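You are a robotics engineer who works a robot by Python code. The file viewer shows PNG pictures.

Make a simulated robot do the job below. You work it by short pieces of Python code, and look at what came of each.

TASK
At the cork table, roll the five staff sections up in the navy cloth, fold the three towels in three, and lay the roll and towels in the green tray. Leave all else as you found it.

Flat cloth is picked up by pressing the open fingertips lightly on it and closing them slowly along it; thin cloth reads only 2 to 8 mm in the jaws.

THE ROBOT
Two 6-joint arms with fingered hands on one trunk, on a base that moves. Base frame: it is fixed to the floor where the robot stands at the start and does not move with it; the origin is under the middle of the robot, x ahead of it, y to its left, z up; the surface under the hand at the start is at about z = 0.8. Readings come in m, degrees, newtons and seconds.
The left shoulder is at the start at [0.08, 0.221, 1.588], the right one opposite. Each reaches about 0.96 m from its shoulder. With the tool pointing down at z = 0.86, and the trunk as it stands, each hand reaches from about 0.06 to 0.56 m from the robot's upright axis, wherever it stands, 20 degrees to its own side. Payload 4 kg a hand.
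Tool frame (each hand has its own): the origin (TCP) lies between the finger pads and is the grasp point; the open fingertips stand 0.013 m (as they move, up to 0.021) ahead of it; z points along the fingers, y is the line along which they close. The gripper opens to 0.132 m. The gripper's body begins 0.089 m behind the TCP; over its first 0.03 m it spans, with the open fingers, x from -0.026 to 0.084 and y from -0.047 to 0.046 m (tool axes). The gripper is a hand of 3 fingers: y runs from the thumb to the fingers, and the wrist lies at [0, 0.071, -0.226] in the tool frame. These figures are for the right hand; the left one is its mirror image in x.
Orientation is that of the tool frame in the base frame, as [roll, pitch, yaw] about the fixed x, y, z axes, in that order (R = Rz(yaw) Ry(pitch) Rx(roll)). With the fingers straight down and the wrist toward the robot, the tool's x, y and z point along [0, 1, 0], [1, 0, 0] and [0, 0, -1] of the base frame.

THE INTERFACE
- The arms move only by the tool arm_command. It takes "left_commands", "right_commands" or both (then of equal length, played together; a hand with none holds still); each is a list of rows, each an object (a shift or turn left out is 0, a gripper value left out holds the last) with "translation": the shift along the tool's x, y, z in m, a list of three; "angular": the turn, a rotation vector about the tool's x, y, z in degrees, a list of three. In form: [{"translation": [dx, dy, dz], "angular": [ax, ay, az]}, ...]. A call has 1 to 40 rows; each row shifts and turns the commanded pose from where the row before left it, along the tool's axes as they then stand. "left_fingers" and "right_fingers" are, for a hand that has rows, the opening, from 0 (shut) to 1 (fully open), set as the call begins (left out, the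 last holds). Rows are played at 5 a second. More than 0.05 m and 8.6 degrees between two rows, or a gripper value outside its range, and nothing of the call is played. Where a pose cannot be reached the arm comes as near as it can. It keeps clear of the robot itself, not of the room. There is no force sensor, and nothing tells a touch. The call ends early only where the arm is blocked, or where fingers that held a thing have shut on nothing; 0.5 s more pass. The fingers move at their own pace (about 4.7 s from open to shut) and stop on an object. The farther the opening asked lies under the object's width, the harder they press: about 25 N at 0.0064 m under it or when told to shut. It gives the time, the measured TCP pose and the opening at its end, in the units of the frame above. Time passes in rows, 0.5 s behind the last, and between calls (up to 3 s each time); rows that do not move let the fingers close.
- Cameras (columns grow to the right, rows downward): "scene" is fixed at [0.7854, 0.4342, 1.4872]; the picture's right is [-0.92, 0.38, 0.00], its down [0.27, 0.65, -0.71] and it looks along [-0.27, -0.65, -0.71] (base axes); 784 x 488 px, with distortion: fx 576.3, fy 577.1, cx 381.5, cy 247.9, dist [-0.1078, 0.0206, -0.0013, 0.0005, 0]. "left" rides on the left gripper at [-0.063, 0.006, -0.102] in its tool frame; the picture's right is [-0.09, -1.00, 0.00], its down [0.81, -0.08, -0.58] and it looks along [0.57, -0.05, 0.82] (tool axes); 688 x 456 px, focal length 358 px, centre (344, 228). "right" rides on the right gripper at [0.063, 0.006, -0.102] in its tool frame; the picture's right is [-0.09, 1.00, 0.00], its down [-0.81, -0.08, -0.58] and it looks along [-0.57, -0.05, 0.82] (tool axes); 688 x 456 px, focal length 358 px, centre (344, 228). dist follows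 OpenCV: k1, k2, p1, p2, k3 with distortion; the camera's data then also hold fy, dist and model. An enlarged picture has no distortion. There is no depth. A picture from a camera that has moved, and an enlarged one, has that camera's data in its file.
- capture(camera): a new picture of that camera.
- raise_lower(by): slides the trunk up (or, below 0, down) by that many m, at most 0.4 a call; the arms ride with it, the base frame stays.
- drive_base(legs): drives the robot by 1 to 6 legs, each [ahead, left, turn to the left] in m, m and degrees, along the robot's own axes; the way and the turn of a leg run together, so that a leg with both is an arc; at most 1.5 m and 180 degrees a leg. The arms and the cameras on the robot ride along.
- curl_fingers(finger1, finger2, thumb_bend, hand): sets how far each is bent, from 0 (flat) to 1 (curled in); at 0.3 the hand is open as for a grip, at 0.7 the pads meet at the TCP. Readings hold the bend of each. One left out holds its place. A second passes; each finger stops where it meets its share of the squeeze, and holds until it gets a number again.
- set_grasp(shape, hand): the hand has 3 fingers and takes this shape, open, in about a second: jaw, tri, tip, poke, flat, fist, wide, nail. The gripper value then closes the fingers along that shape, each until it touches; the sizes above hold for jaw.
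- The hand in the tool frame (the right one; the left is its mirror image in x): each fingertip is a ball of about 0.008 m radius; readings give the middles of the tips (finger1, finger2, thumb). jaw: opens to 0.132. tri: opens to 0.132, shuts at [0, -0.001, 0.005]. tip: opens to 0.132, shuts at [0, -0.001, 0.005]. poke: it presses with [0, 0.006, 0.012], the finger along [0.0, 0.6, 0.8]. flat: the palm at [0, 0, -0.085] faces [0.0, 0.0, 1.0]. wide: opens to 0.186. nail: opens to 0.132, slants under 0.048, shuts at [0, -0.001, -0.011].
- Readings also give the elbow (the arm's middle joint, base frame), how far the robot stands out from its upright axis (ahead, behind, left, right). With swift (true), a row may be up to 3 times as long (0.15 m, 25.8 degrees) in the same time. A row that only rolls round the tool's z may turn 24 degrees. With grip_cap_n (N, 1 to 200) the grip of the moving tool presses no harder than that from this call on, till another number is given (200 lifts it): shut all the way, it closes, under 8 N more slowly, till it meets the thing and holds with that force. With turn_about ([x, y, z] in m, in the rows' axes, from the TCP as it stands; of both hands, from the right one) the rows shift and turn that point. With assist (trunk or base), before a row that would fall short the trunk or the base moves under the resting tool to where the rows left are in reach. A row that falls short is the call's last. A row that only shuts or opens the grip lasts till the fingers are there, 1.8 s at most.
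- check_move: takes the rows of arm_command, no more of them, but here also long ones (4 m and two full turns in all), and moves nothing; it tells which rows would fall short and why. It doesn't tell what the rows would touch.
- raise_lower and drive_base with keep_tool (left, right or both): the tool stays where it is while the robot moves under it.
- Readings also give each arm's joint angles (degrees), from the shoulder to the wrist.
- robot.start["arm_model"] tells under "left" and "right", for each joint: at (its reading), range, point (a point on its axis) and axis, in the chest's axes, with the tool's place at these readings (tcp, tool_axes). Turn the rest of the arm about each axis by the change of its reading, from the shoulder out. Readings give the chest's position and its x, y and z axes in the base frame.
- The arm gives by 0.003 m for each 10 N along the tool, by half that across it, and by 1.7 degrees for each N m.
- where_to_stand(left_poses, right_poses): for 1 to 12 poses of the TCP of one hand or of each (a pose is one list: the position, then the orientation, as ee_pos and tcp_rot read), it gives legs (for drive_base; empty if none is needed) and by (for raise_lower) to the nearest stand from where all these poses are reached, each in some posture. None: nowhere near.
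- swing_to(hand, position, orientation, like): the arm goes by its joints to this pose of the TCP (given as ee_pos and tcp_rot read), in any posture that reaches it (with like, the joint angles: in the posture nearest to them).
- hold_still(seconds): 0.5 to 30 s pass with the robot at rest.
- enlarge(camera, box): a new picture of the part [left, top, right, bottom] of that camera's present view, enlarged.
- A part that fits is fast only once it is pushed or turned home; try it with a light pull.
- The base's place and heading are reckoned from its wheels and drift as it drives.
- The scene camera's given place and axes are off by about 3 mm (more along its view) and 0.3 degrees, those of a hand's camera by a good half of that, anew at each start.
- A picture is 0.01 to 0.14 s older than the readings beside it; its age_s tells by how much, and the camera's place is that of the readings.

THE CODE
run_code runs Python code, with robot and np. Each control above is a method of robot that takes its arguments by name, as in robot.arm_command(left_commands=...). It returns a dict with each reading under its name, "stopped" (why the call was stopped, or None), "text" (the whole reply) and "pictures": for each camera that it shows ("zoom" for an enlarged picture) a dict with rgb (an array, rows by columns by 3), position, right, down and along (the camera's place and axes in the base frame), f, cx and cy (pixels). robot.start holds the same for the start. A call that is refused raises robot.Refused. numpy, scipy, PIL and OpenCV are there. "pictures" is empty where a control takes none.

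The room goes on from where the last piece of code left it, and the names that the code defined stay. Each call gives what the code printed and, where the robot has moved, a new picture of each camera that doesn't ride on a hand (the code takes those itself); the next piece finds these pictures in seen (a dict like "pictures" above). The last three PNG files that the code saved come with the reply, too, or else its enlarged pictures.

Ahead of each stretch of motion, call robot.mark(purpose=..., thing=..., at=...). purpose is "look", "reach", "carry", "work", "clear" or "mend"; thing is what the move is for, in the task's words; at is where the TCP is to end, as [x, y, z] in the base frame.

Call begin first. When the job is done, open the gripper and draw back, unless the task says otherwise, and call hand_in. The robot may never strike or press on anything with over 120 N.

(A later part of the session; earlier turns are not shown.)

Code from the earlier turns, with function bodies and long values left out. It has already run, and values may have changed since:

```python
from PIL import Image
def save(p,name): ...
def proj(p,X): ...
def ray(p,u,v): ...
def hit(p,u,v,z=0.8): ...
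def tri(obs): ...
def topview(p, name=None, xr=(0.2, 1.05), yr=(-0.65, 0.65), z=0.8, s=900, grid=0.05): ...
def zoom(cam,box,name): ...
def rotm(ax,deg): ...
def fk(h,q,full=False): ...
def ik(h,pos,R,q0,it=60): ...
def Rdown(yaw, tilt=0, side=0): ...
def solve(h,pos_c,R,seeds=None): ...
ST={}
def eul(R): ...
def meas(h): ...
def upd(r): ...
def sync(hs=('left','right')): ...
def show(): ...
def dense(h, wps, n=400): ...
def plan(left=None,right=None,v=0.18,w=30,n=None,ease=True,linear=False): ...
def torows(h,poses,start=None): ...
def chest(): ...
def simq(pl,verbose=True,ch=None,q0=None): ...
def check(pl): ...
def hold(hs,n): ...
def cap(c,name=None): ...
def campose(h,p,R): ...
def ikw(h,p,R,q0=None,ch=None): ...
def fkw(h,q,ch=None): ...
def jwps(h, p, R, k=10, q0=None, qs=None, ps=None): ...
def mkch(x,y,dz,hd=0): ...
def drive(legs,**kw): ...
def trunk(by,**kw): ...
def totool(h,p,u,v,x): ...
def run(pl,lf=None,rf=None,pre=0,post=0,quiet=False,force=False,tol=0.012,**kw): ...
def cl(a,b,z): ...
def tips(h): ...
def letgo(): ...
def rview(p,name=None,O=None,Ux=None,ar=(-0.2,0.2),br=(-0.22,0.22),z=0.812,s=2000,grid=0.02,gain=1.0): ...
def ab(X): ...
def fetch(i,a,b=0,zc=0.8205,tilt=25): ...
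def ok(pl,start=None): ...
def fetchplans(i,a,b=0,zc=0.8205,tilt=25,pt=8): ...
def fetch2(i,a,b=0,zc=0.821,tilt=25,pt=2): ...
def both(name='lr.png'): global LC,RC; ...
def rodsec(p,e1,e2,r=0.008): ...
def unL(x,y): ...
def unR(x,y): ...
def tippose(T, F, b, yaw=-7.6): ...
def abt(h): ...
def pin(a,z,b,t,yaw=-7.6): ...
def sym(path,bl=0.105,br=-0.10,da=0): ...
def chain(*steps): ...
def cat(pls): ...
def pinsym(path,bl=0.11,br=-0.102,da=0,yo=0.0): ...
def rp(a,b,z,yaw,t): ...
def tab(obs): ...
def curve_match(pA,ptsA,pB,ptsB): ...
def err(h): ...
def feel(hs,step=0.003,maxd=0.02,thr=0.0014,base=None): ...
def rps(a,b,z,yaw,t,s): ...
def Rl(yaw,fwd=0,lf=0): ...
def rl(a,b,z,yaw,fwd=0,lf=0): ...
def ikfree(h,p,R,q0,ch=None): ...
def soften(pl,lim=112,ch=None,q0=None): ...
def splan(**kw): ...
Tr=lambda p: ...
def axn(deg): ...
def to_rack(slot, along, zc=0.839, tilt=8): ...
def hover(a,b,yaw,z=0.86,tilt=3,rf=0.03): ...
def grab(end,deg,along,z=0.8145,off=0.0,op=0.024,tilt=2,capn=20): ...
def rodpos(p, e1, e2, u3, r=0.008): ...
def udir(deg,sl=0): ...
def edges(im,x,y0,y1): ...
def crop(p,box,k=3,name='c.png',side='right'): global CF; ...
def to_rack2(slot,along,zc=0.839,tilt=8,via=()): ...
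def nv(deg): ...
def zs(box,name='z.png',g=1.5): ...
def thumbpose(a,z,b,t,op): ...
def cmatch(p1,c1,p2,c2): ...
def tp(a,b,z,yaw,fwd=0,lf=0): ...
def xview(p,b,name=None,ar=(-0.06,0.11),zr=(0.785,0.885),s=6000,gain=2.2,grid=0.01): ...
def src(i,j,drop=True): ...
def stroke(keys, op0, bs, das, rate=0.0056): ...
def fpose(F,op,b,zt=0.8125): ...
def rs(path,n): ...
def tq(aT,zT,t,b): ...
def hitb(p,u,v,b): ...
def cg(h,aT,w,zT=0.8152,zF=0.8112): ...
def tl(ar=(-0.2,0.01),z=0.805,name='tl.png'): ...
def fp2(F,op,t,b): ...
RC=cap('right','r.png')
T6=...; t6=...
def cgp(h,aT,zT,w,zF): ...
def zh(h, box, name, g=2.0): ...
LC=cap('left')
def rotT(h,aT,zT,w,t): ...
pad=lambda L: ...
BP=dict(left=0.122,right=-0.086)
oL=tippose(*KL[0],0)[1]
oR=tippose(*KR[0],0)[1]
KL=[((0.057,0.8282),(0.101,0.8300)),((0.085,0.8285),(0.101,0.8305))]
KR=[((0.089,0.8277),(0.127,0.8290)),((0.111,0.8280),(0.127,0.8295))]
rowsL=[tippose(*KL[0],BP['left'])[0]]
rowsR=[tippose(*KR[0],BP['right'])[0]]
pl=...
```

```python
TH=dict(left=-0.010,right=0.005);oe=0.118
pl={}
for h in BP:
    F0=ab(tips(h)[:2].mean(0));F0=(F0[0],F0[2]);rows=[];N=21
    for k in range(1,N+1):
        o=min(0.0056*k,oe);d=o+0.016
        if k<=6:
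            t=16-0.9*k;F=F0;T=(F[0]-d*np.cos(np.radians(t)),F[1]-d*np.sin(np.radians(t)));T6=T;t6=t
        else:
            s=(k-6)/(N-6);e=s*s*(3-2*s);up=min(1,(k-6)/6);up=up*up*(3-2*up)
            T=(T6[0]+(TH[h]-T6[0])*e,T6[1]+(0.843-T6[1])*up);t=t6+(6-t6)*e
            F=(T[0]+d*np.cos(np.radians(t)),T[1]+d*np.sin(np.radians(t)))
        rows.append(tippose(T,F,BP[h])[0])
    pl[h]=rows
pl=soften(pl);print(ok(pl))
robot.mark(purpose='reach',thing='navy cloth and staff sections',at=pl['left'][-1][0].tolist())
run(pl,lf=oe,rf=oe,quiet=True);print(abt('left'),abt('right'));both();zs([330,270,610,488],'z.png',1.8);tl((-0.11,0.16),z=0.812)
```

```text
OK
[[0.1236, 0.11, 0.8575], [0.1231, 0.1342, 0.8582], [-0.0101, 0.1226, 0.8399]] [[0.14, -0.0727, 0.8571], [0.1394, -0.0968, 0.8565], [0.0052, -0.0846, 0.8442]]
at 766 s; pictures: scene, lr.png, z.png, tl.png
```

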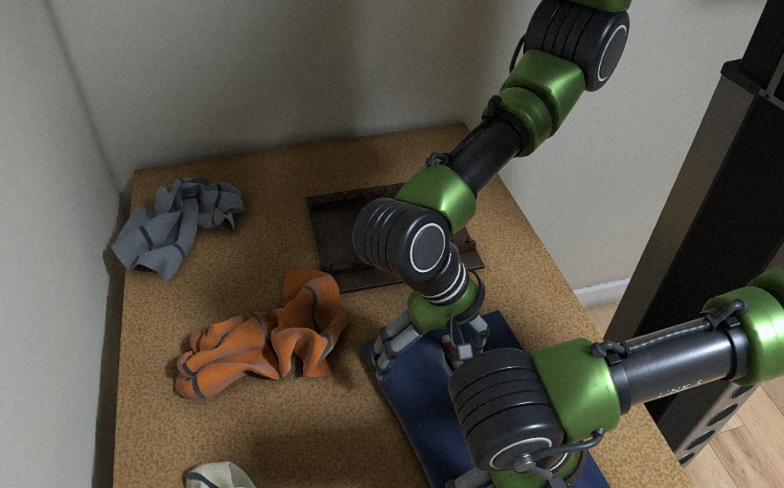

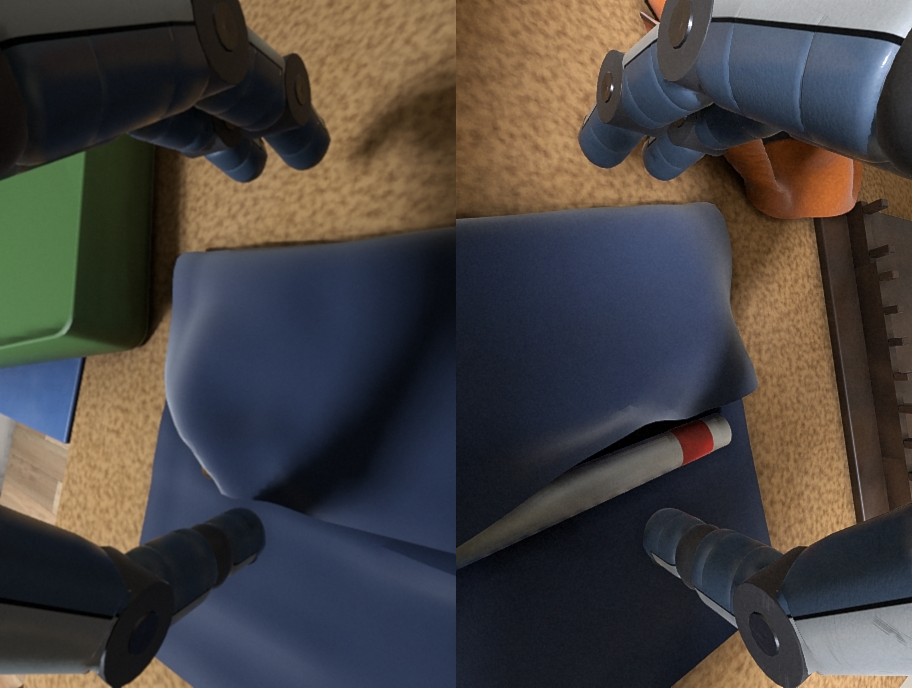

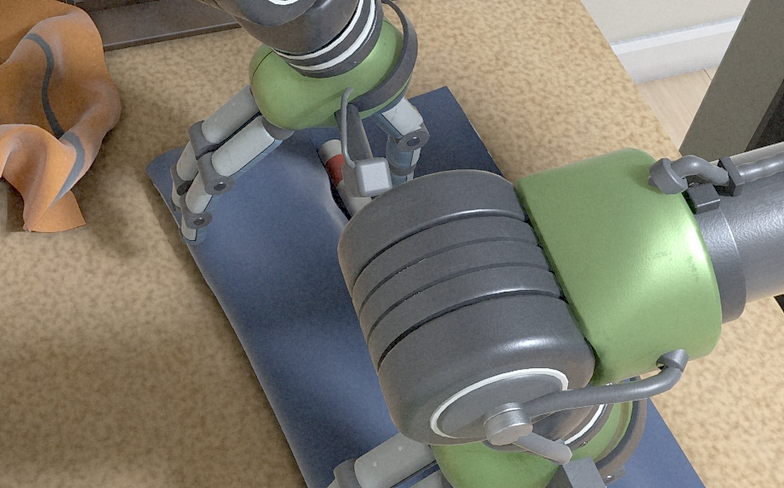

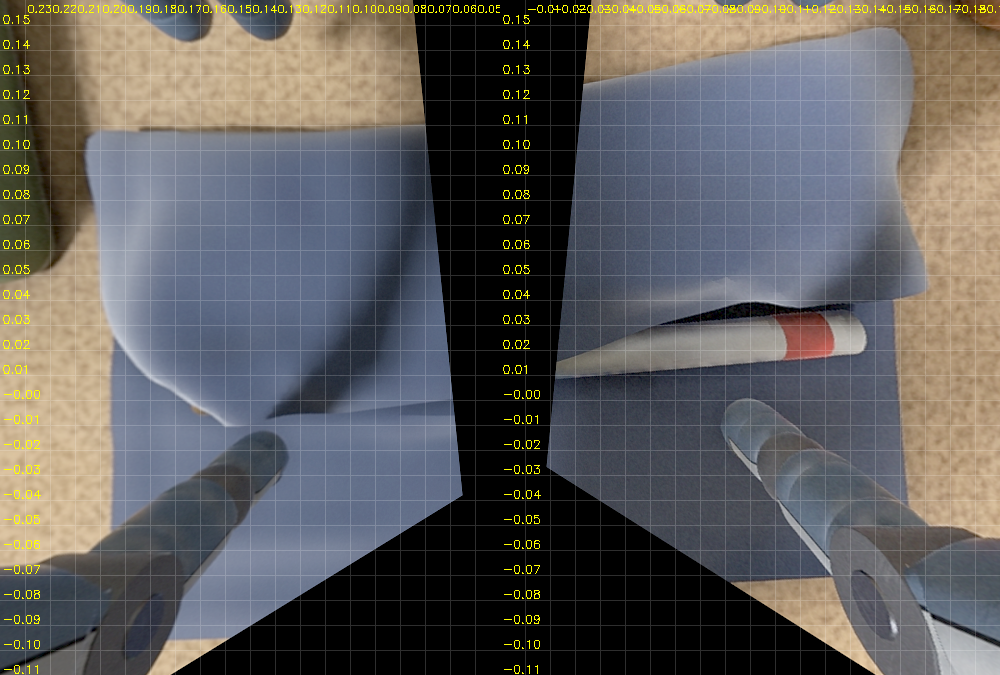

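```python
KL=[((-0.014,0.8188),(0.120,0.8135)),((-0.002,0.8183),(0.114,0.8125)),((0.042,0.8168),(0.113,0.8118))]
KR=[((0.006,0.815),(0.150,0.8135)),((0.022,0.8146),(0.147,0.8125)),((0.072,0.8146),(0.145,0.8118))]
oR=tippose(*KR[0],0)[1];oL=tippose(*KL[0],0)[1]
pl=splan(left=[tippose((-0.014,0.832),(0.12,0.838),BP['left'])[0],tippose(*KL[0],BP['left'])[0]],right=[tippose((0.005,0.832),(0.149,0.838),BP['right'])[0],tippose(*KR[0],BP['right'])[0]],n=6);print(ok(pl),oL,oR)
run(pl,lf=oL,rf=oR,quiet=True);print(ST['left_width'],ST['right_width'],abt('left'),abt('right'));both('a.png')
a,oa=stroke(KL,oL,{'left':BP['left']},{'left':0});b,ob=stroke(KR,oR,{'right':BP['right']},{'right':0})
n=max(len(a['left']),len(b['right']));pad=lambda L:L+[L[-1]]*(n-len(L))
pl=soften({'left':pad(a['left']),'right':pad(b['right'])});print(ok(pl),n,oa,ob)
robot.mark(purpose='work',thing='navy cloth and staff sections',at=pl['left'][-1][0].tolist())
run(pl,lf=oa,rf=ob,grip_cap_n=12,quiet=True);print(ST['left_width'],ST['right_width'],abt('left'),abt('right'),err('left'),err('right'));both();tl((-0.11,0.16),z=0.815);zs([330,270,610,488],'z.png',1.8)
```

```text
OK 0.11810477247286914 0.12800781228808383
0.1184 0.1283 [[0.1206, 0.1096, 0.8136], [0.1202, 0.1338, 0.8143], [-0.0142, 0.1218, 0.8169]] [[0.152, -0.0733, 0.8129], [0.1516, -0.097, 0.8135], [0.0068, -0.0856, 0.8167]]
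OK 13 0.05517583859709699 0.05705367889435822
STOPPED stopped in row 12 (right hand): the held thing left the tool; the commanded pose is now the measured one
time_s: 770.2
left_ee_pos: [0.5909, 0.2696, 0.8184]
left_tcp_rot: [-176.0, 0.1, 82.4]
left_width: 0.0667
left_shape: jaw
left_bend: [0.51, 0.54, 0.47]
left_fingertips: [[-0.0118, 0.0391, 0.0053], [0.0122, 0.0348, 0.005], [-0.0002, -0.0468, 0.0043]]
left_joint angles: [-9.8, 12.5, 0.0, 55.9, 1.5, -112.4, 1.9]
left_elbow: [0.374, 0.309, 1.201]
right_ee_pos: [0.5927, 0.0606, 0.8186]
right_tcp_rot: [-177.8, 0.3, 82.7]
right_width: 0.0792
right_shape: jaw
right_bend: [0.5, 0.48, 0.43]
right_fingertips: [[0.0122, 0.0409, 0.0052], [-0.0115, 0.0451, 0.0052], [0.0, -0.053, 0.0042]]
right_joint angles: 
0.0667 0.0792 [[0.1146, 0.1099, 0.8104], [0.1103, 0.1339, 0.811], [0.029, 0.1215, 0.8174]] [[0.146, -0.0728, 0.8118], [0.1503, -0.0965, 0.8117], [0.0523, -0.0855, 0.8164]] [0. 0. 0.] [0. 0. 0.]
at 771 s; pictures: scene, lr.png, tl.png, z.png
```

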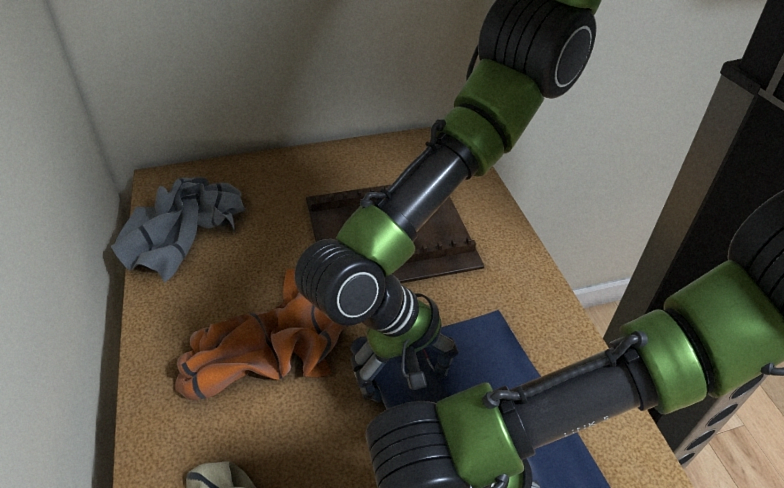

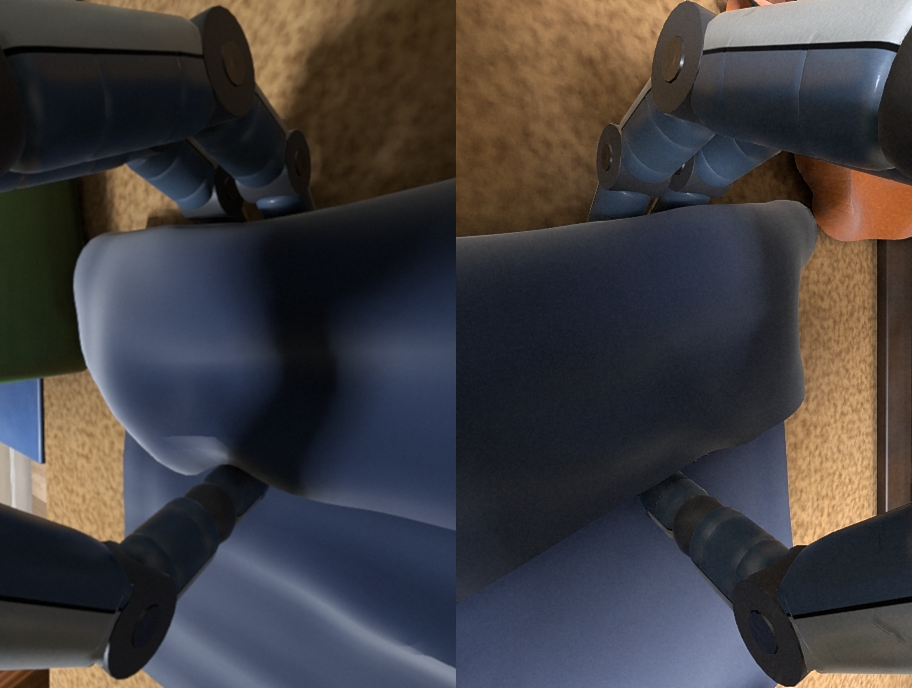

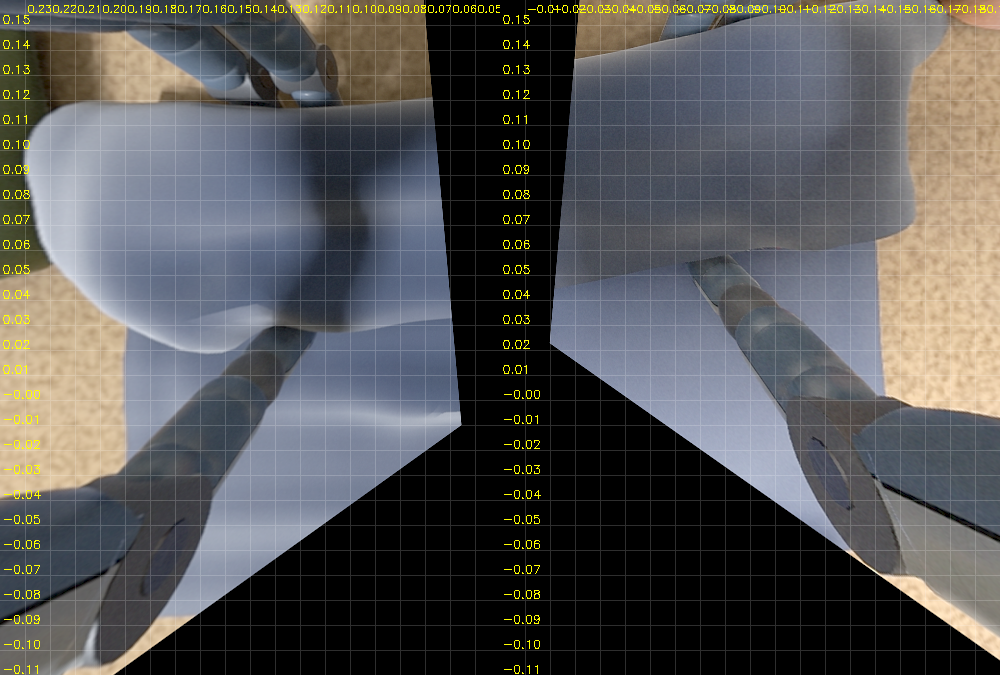

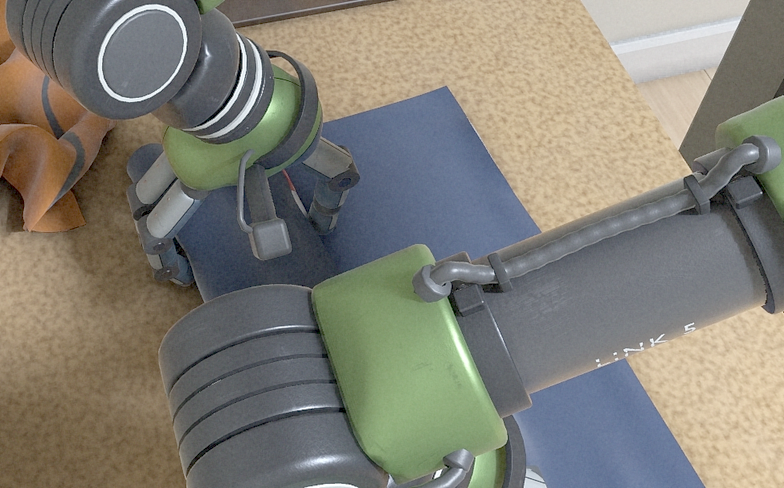

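```python
robot.mark(purpose='reach',thing='navy cloth',at=cl(-0.075,0.125,0.8135).tolist())
pl=cat(chain(dict(left=[cgp('left',0.014,0.821,0.092,0.8135)],right=[cgp('right',0.039,0.819,0.102,0.8135)],n=5,ease=False),
 dict(left=[cgp('left',0.010,0.85,0.092,0.86),rp(0.04,0.123,0.878,-7.6,13)],right=[cgp('right',0.035,0.85,0.102,0.86),rp(0.065,-0.09,0.88,-7.6,13)],n=6)))
pl=soften(pl);print(ok(pl))
run(pl,lf=0.092,rf=0.102,quiet=True);both('a.png');tl((-0.11,0.17),z=0.815,name='t0.png')
BP=dict(left=0.125,right=-0.102)
pl=splan(left=[rp(-0.02,0.124,0.88,-7.6,13),rp(-0.06,0.125,0.862,-7.6,8),rp(-0.073,0.125,0.84,-7.6,4.5)],right=[rp(0.0,-0.096,0.882,-7.6,13),rp(-0.047,-0.1,0.862,-7.6,8),rp(-0.061,-0.102,0.84,-7.6,4.5)],n=12);print(ok(pl))
run(pl,lf=0.034,rf=0.034,quiet=True);both();tl((-0.13,0.1),z=0.804);zs([330,270,610,488],'z.png',1.8)
```

```text
OK
OK
at 777 s; pictures: scene, lr.png, tl.png, z.png
```

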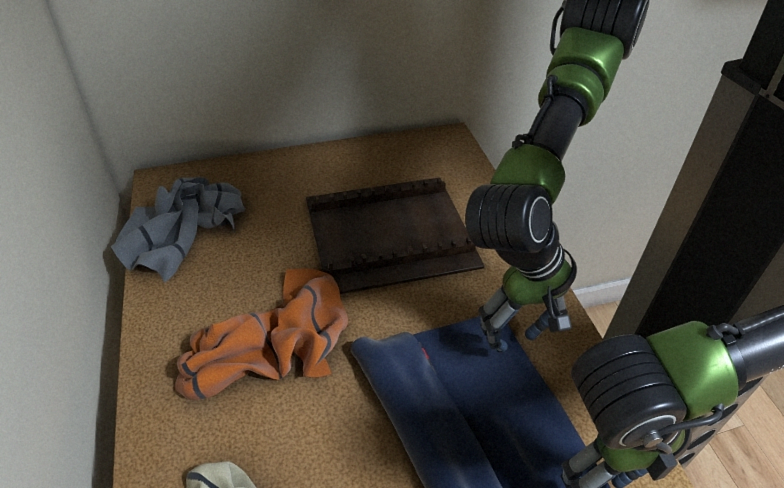

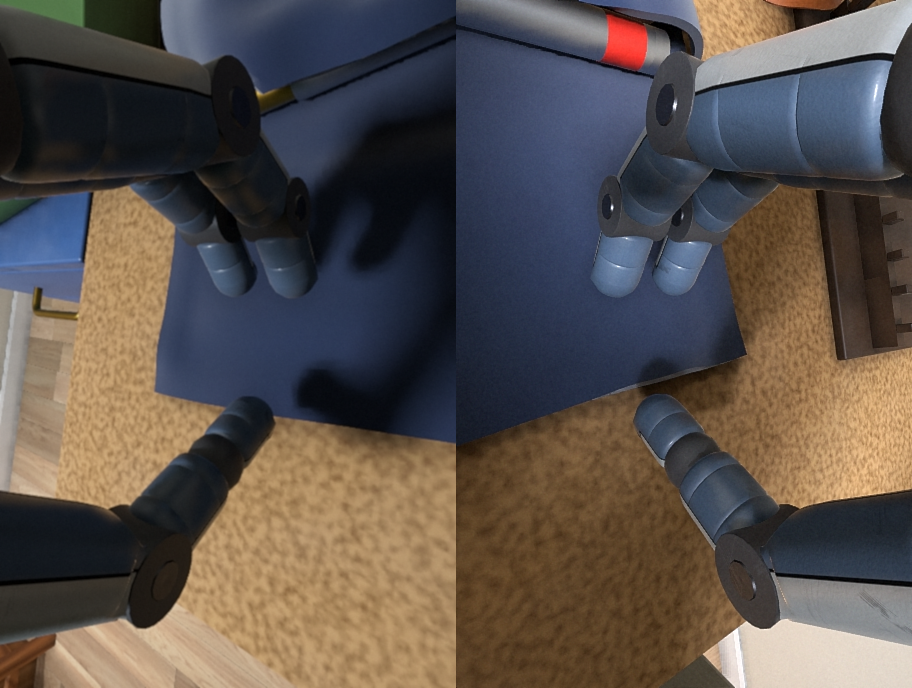

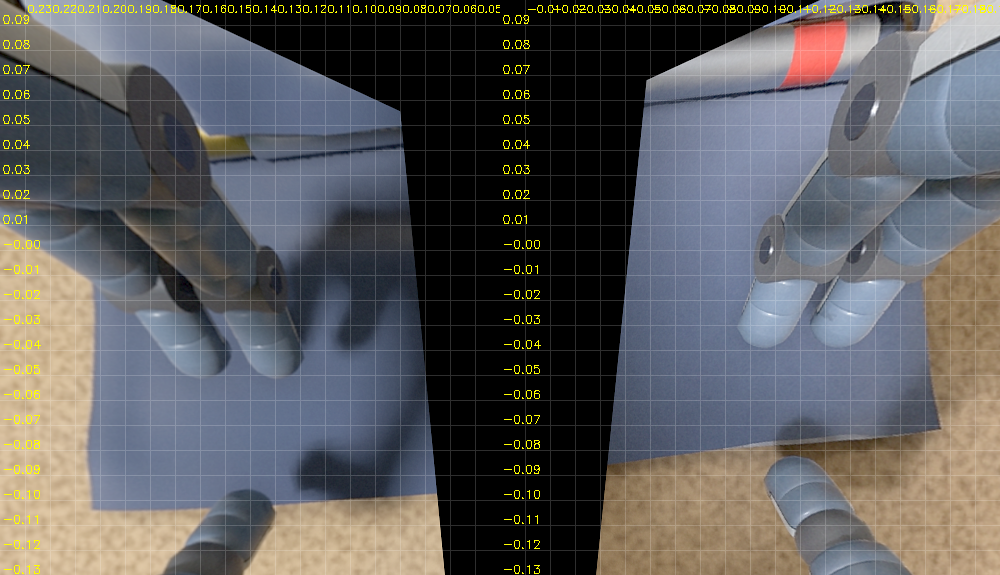

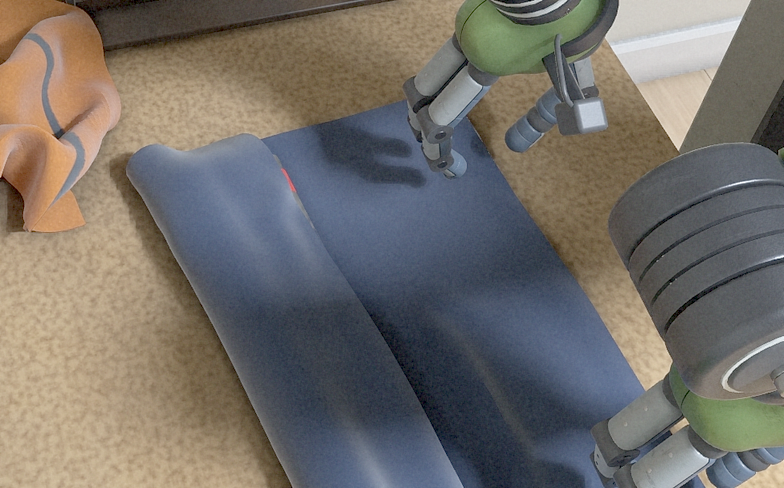

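```python
both('lr.png'); tl(); 
S=cap('scene'); Image.fromarray(S['rgb']).save('s.png')
print(abt('left'),abt('right'))
```

```text
[[-0.0478, 0.1133, 0.837], [-0.0475, 0.1375, 0.8377], [-0.0995, 0.1252, 0.8342]] [[-0.036, -0.0909, 0.8375], [-0.0357, -0.1144, 0.8372], [-0.0869, -0.1018, 0.8341]]
at 777 s; pictures: lr.png, tl.png, s.png
```

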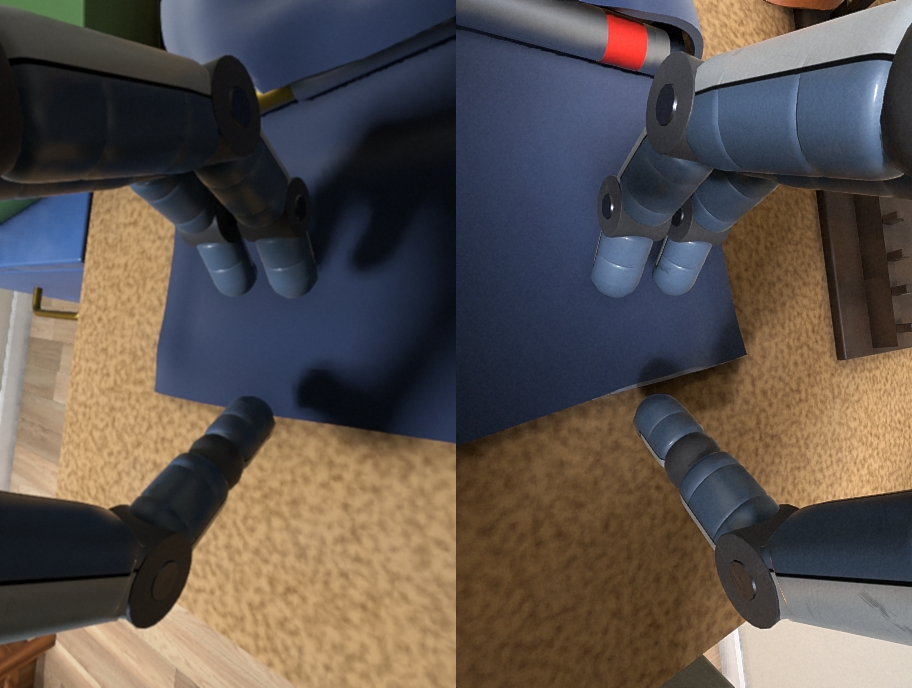

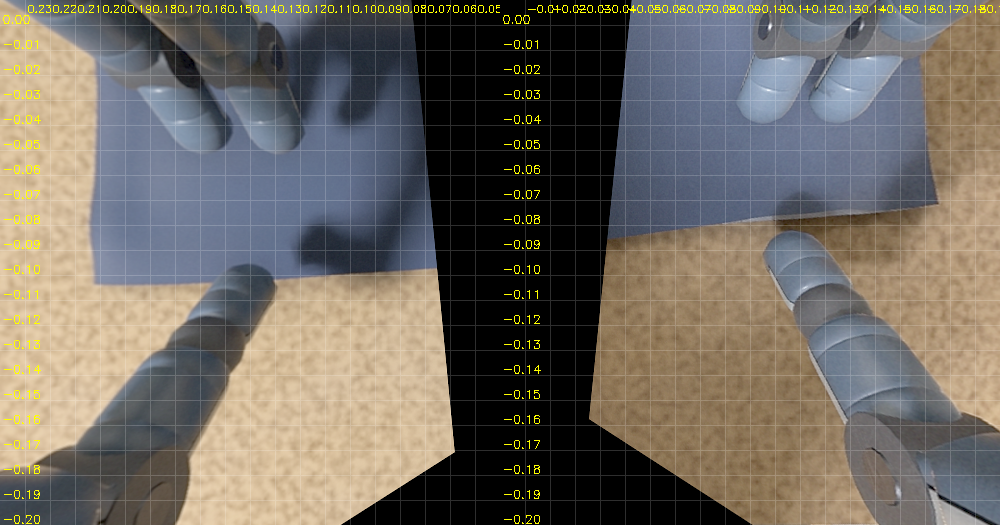

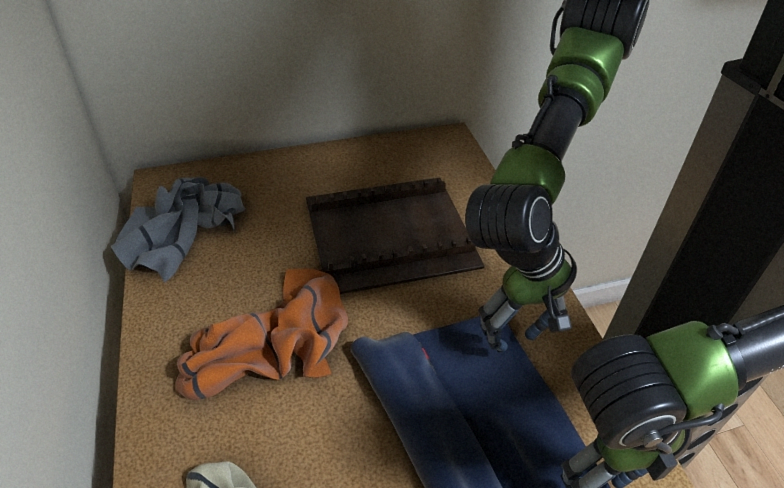

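```python
KL=[((-0.1125,0.8103),(-0.0635,0.8122)),((-0.0795,0.8105),(-0.0635,0.8122))]
KR=[((-0.0905,0.8103),(-0.0415,0.8122)),((-0.0575,0.8105),(-0.0415,0.8122))]
robot.mark(purpose='reach',thing='navy cloth',at=tippose(*KL[0],BP['left'])[0][0].tolist())
pl=plan(left=[tippose(*KL[0],BP['left'])[0]],right=[tippose(*KR[0],BP['right'])[0]],n=4);print(ok(pl))
run(pl,quiet=True);print(abt('left'),abt('right'),err('left'),err('right'));both('a.png')
```

```text
OK
[[-0.0626, 0.1129, 0.8119], [-0.0622, 0.1371, 0.8126], [-0.1143, 0.1249, 0.8111]] [[-0.0413, -0.0904, 0.8125], [-0.0408, -0.1139, 0.8121], [-0.0921, -0.1017, 0.8112]] [ 0.    -0.     0.001] [-0.     0.     0.001]
at 778 s; pictures: scene, a.png
```

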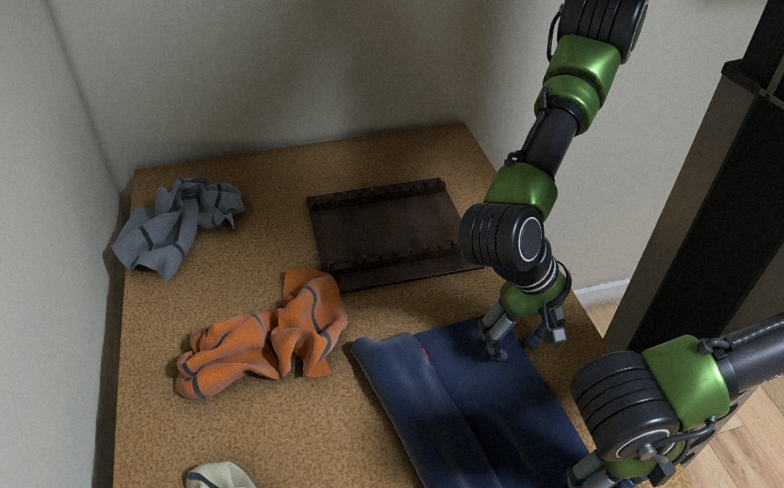

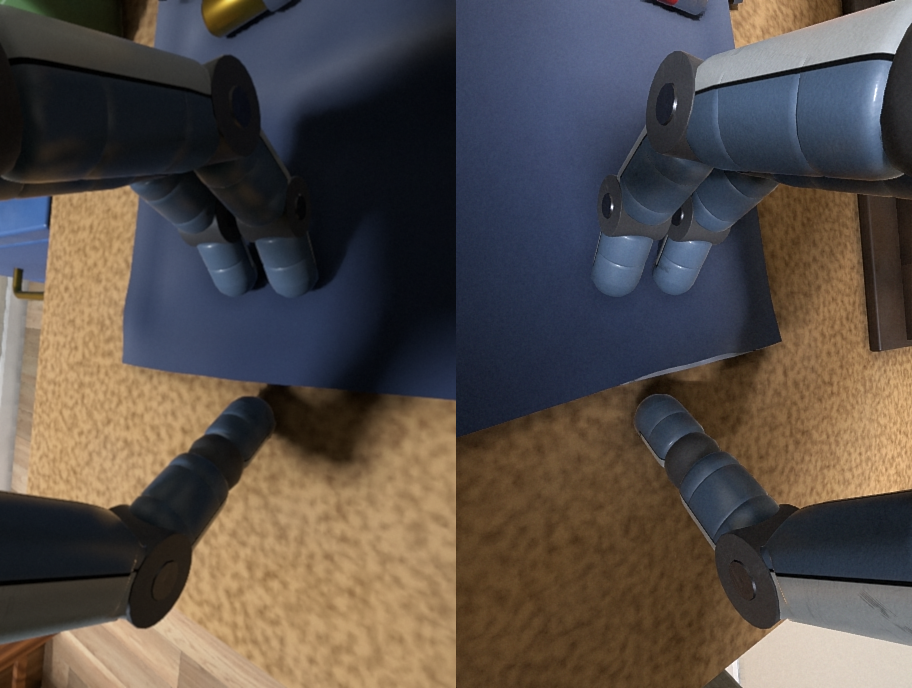

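```python
KL=[((-0.1125,0.8093),(-0.0635,0.8116)),((-0.0795,0.8098),(-0.0635,0.8114))]
KR=[((-0.0905,0.8093),(-0.0415,0.8116)),((-0.0575,0.8098),(-0.0415,0.8114))]
f=lambda K,s:tuple(tuple(np.array(K[0][i])*(1-s)+np.array(K[1][i])*s) for i in(0,1))
pl={h:[tippose(*f(K,min(1,k/6.)),BP[h])[0] for k in range(1,9)] for h,K in(('left',KL),('right',KR))};print(ok(pl))
robot.mark(purpose='work',thing='navy cloth',at=pl['left'][-1][0].tolist())
run(pl,lf=0,rf=0,grip_cap_n=22,quiet=True);print(ST['left_width'],ST['right_width'],abt('left'),abt('right'));both('a.png')
pl=splan(left=[pin(-0.066,0.838,BP['left'],8)],right=[pin(-0.044,0.838,BP['right'],8)],v=0.06)
run(pl,quiet=True);print(ST['left_width'],ST['right_width']);both()
```

```text
OK
0.0 0.0 [[-0.0657, 0.1133, 0.8111], [-0.0619, 0.1367, 0.8119], [-0.0845, 0.1245, 0.8113]] [[-0.0412, -0.0904, 0.8111], [-0.0416, -0.1141, 0.812], [-0.0596, -0.1022, 0.8108]]
0.0 0.0
at 782 s; pictures: scene, a.png, lr.png
```

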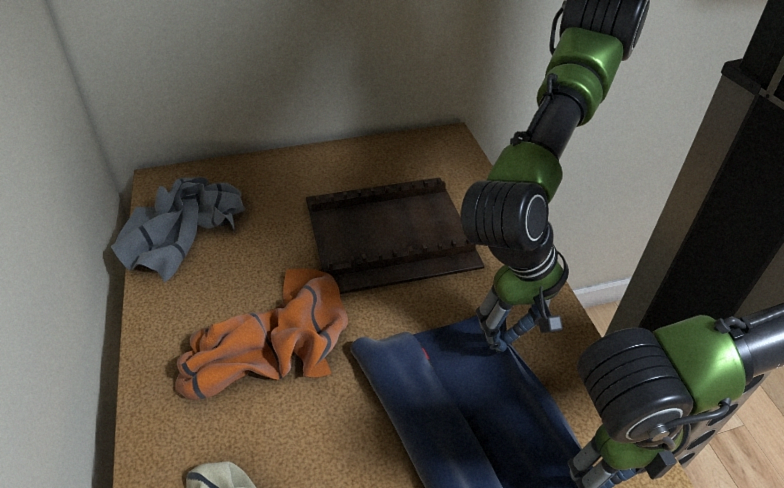

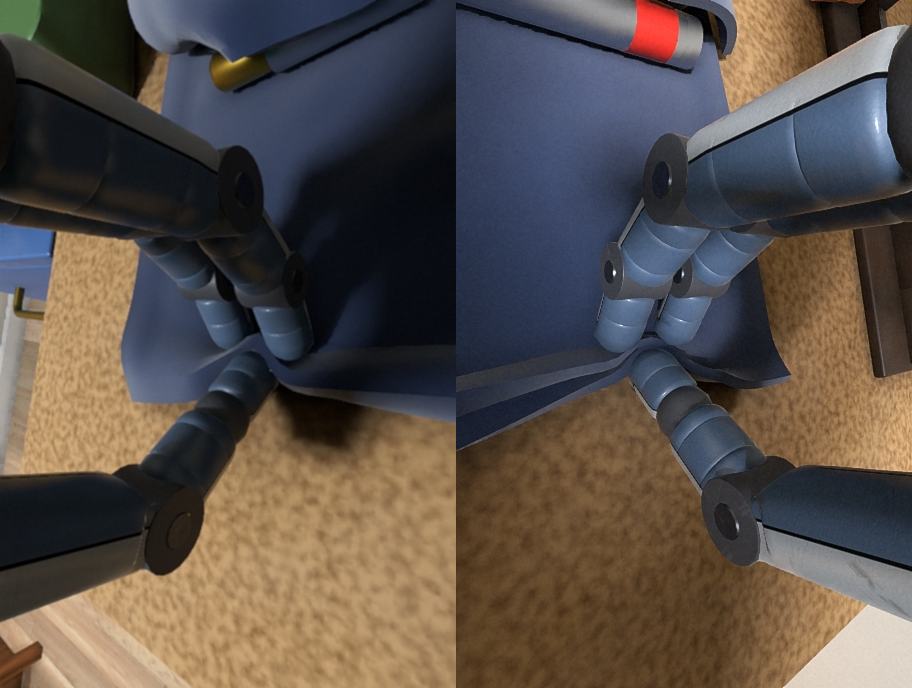

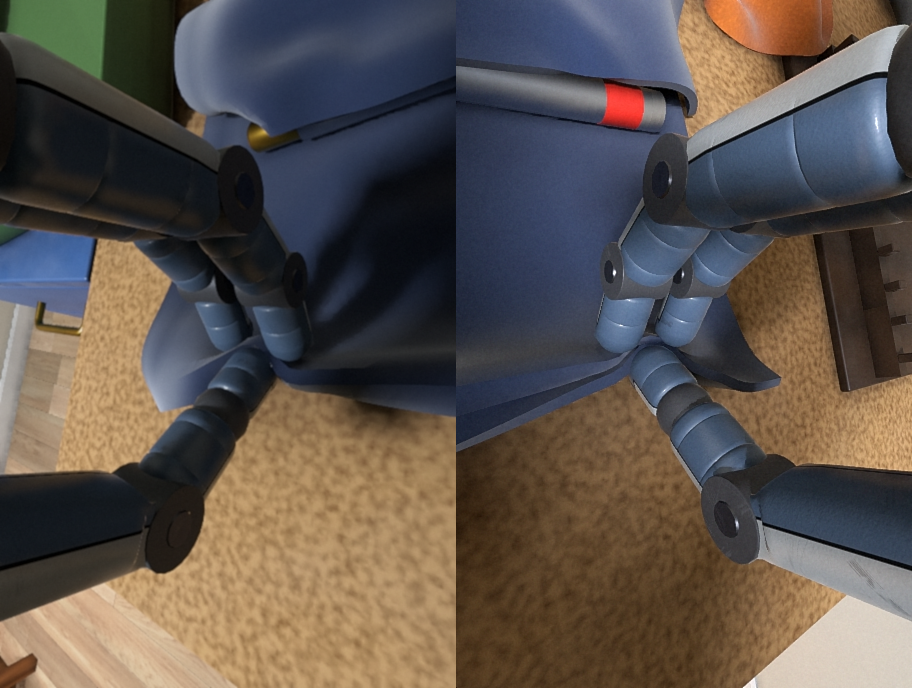

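```python
A0=dict(left=0.046,right=0.070)
path=[(-0.088,0.876,14),(-0.055,0.902,20),(-0.015,0.916,23),(0.02,0.914,23)]
pl=splan(**{h:[pin(A0[h]+a,z,BP[h],t) for a,z,t in path] for h in BP},v=0.07);print(ok(pl))
robot.mark(purpose='work',thing='navy cloth',at=pl['left'][-1][0].tolist())
run(pl,quiet=True);print(ST['left_width'],ST['right_width'],abt('left'),abt('right'),err('left'),err('right'));both();z=zs([330,270,610,488],'z.png',1.8)
```

```text
OK
0.0 0.0 [[0.0741, 0.1133, 0.9157], [0.0742, 0.1365, 0.9172], [0.0596, 0.1247, 0.9127]] [[0.0992, -0.0895, 0.9173], [0.1, -0.1139, 0.9173], [0.0853, -0.1016, 0.9126]] [0. 0. 0.] [-0.  0.  0.]
at 785 s; pictures: scene, lr.png, z.png
```

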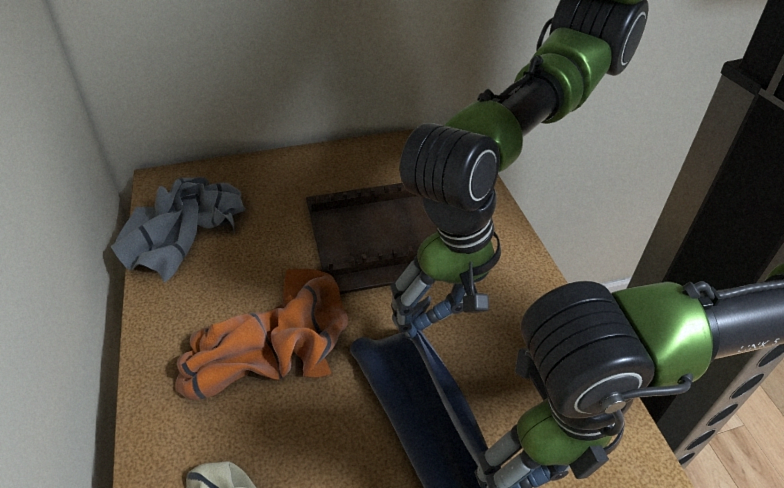

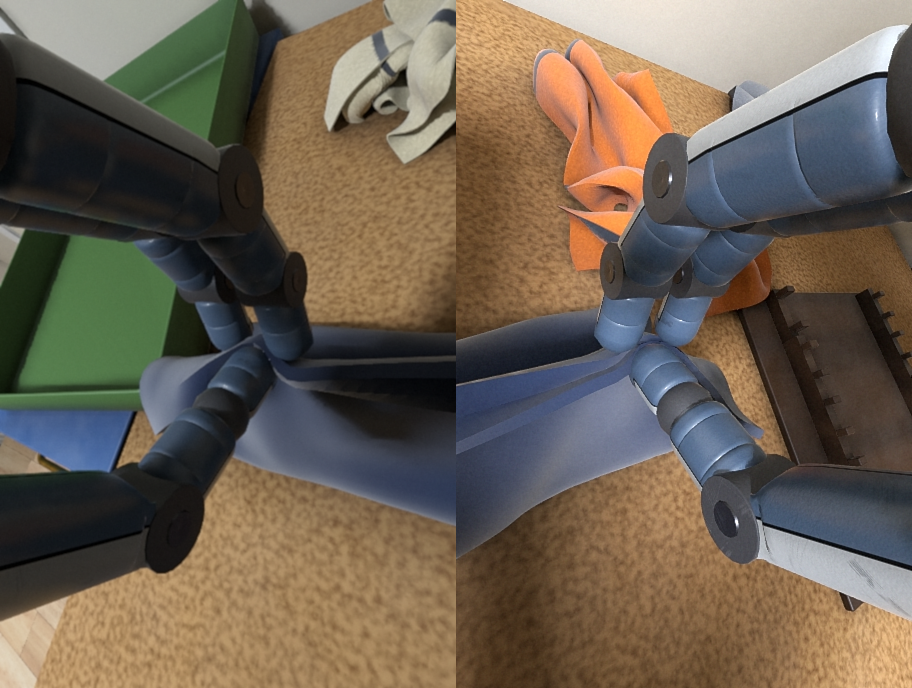

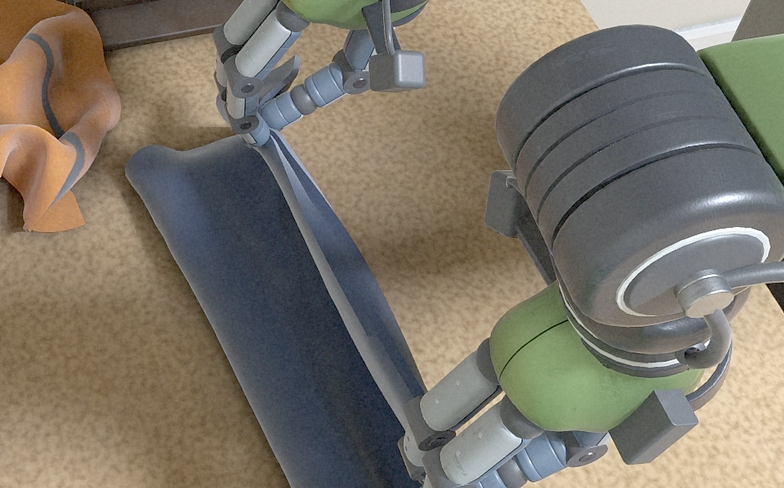

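```python
tl((-0.03,0.2),z=0.815)
for (u,v) in [(260,468),(350,495),(450,520)]: print('L near',ab(hit(LC,*unL(u,v),0.818)).round(3))
for (u,v) in [(460,555),(540,500),(620,470),(680,450)]: print('R near',ab(hit(RC,*unR(u,v),0.818)).round(3))
for (u,v) in [(320,324),(450,333)]: print('L far',ab(hit(LC,*unL(u,v),0.825)).round(3))
for (u,v) in [(460,340),(540,320),(590,310)]: print('R far',ab(hit(RC,*unR(u,v),0.825)).round(3))
print(ab(LC['position']),ab(RC['position']))
```

```text
L near [0.028 0.159 0.818]
L near [0.029 0.108 0.818]
L near [0.033 0.065 0.818]
R near [ 0.043 -0.041  0.818]
R near [ 0.054 -0.075  0.818]
R near [ 0.056 -0.118  0.818]
R near [ 0.056 -0.158  0.818]
L far [0.118 0.142 0.825]
L far [0.118 0.075 0.825]
R far [ 0.138 -0.051  0.825]
R far [ 0.147 -0.09   0.825]
R far [ 0.152 -0.121  0.825]
[0.032 0.062 1.017] [ 0.056 -0.039  1.016]
at 785 s; pictures: tl.png
```

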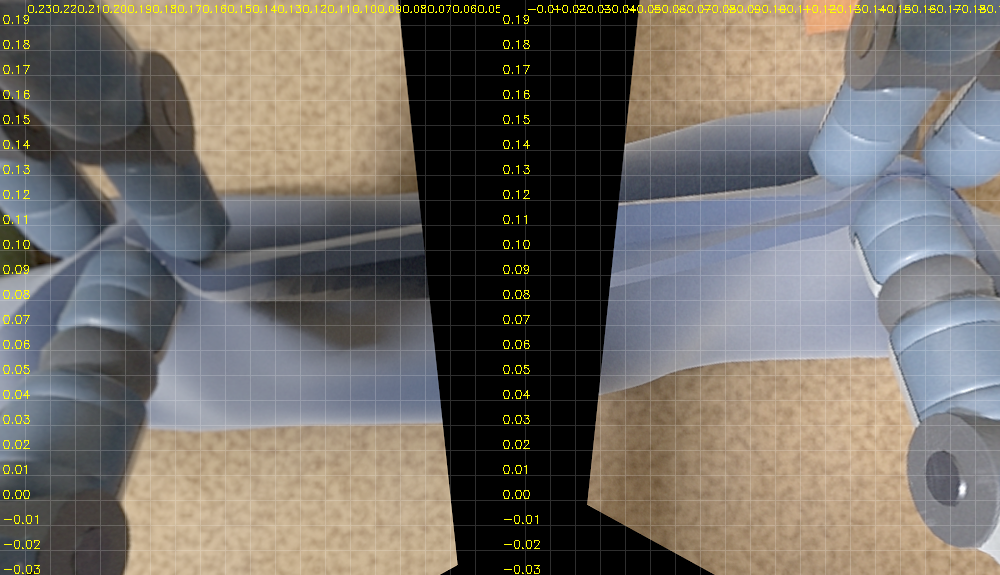

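```python
A0=dict(left=0.046,right=0.073)
path=[(0.05,0.901,20),(0.075,0.882,16),(0.092,0.860,11)]
pl=splan(**{h:[pin(A0[h]+a,z,BP[h],t) for a,z,t in path] for h in BP},v=0.055);print(ok(pl))
robot.mark(purpose='work',thing='navy cloth',at=pl['left'][-1][0].tolist())
run(pl,quiet=True);print(ST['left_width'],ST['right_width'],abt('left'),abt('right'),err('left'),err('right'));both();tl((-0.0,0.22),z=0.82);z=zs([300,270,580,488],'z.png',1.8)
```

```text
OK
0.0 0.0 [[0.1453, 0.1127, 0.8611], [0.1472, 0.1364, 0.8613], [0.1319, 0.1247, 0.8599]] [[0.1747, -0.0893, 0.8612], [0.1755, -0.1137, 0.861], [0.1602, -0.1014, 0.8594]] [ 0.001 -0.     0.   ] [-0.  0.  0.]
at 788 s; pictures: scene, lr.png, tl.png, z.png
```

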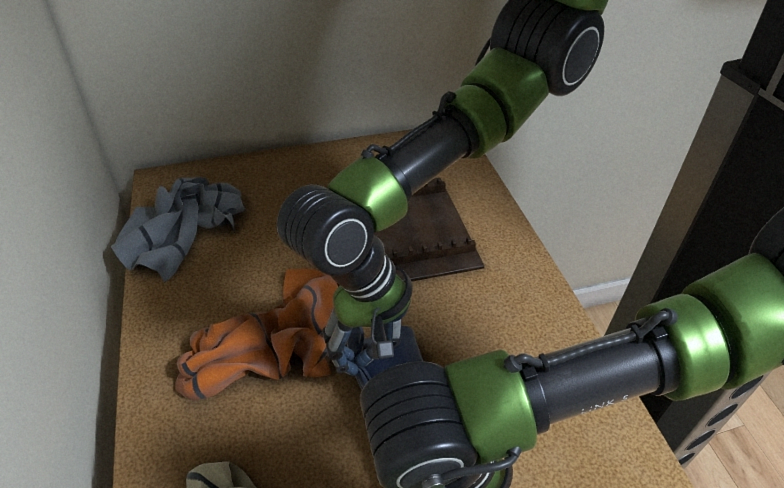

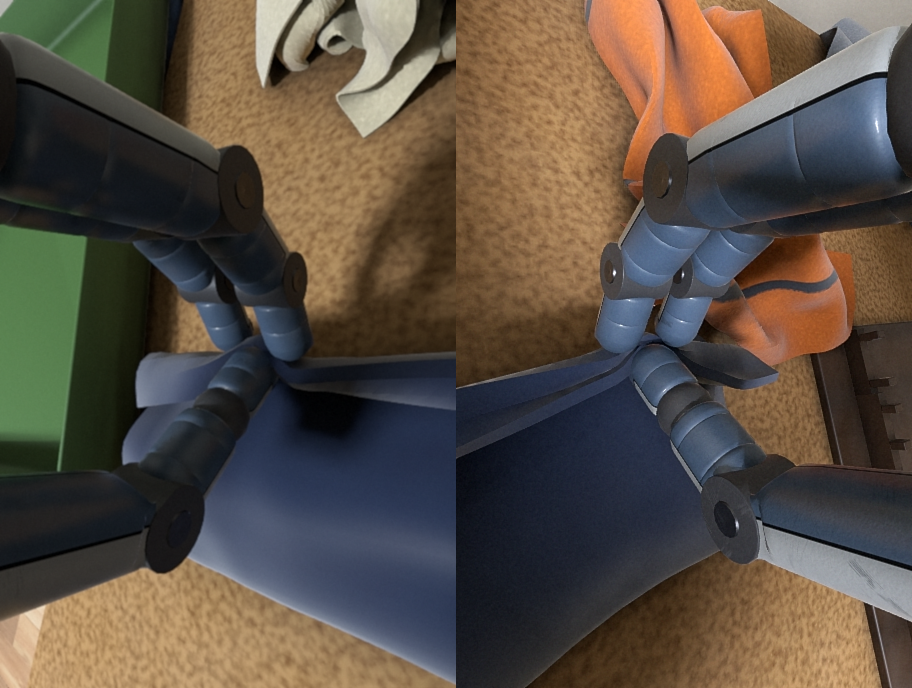

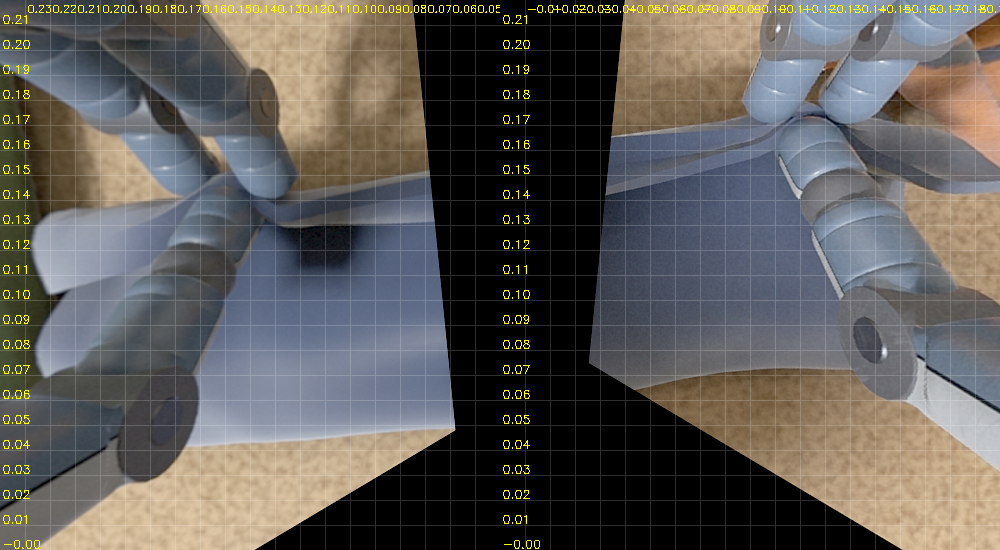

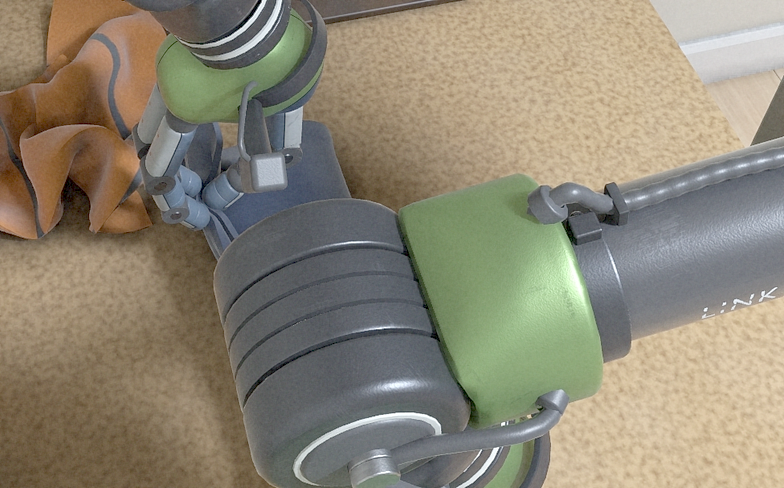

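```python
path=[(0.099,0.843,6),(0.097,0.826,2)]
pl=splan(**{h:[pin(A0[h]+a,z,BP[h],t) for a,z,t in path] for h in BP},v=0.045);print(ok(pl))
robot.mark(purpose='work',thing='navy cloth',at=pl['left'][-1][0].tolist())
run(pl,quiet=True);print(ST['left_width'],ST['right_width'],abt('left'),abt('right'),err('left'),err('right'),ST['left_tcp_rot'],ST['right_tcp_rot']);both();tl((-0.0,0.22),z=0.82);z=zs([300,270,580,488],'z.png',1.8)
```

```text
OK
0.0 0.0 [[0.151, 0.1126, 0.827], [0.1513, 0.1371, 0.8266], [0.1375, 0.1246, 0.828]] [[0.1811, -0.0896, 0.8277], [0.181, -0.1137, 0.8277], [0.1669, -0.1007, 0.8283]] [ 0.001 -0.     0.001] [0.002 0.001 0.002] [177.9, 0.0, 82.5] [177.8, -0.2, 82.6]
at 790 s; pictures: scene, lr.png, tl.png, z.png
```

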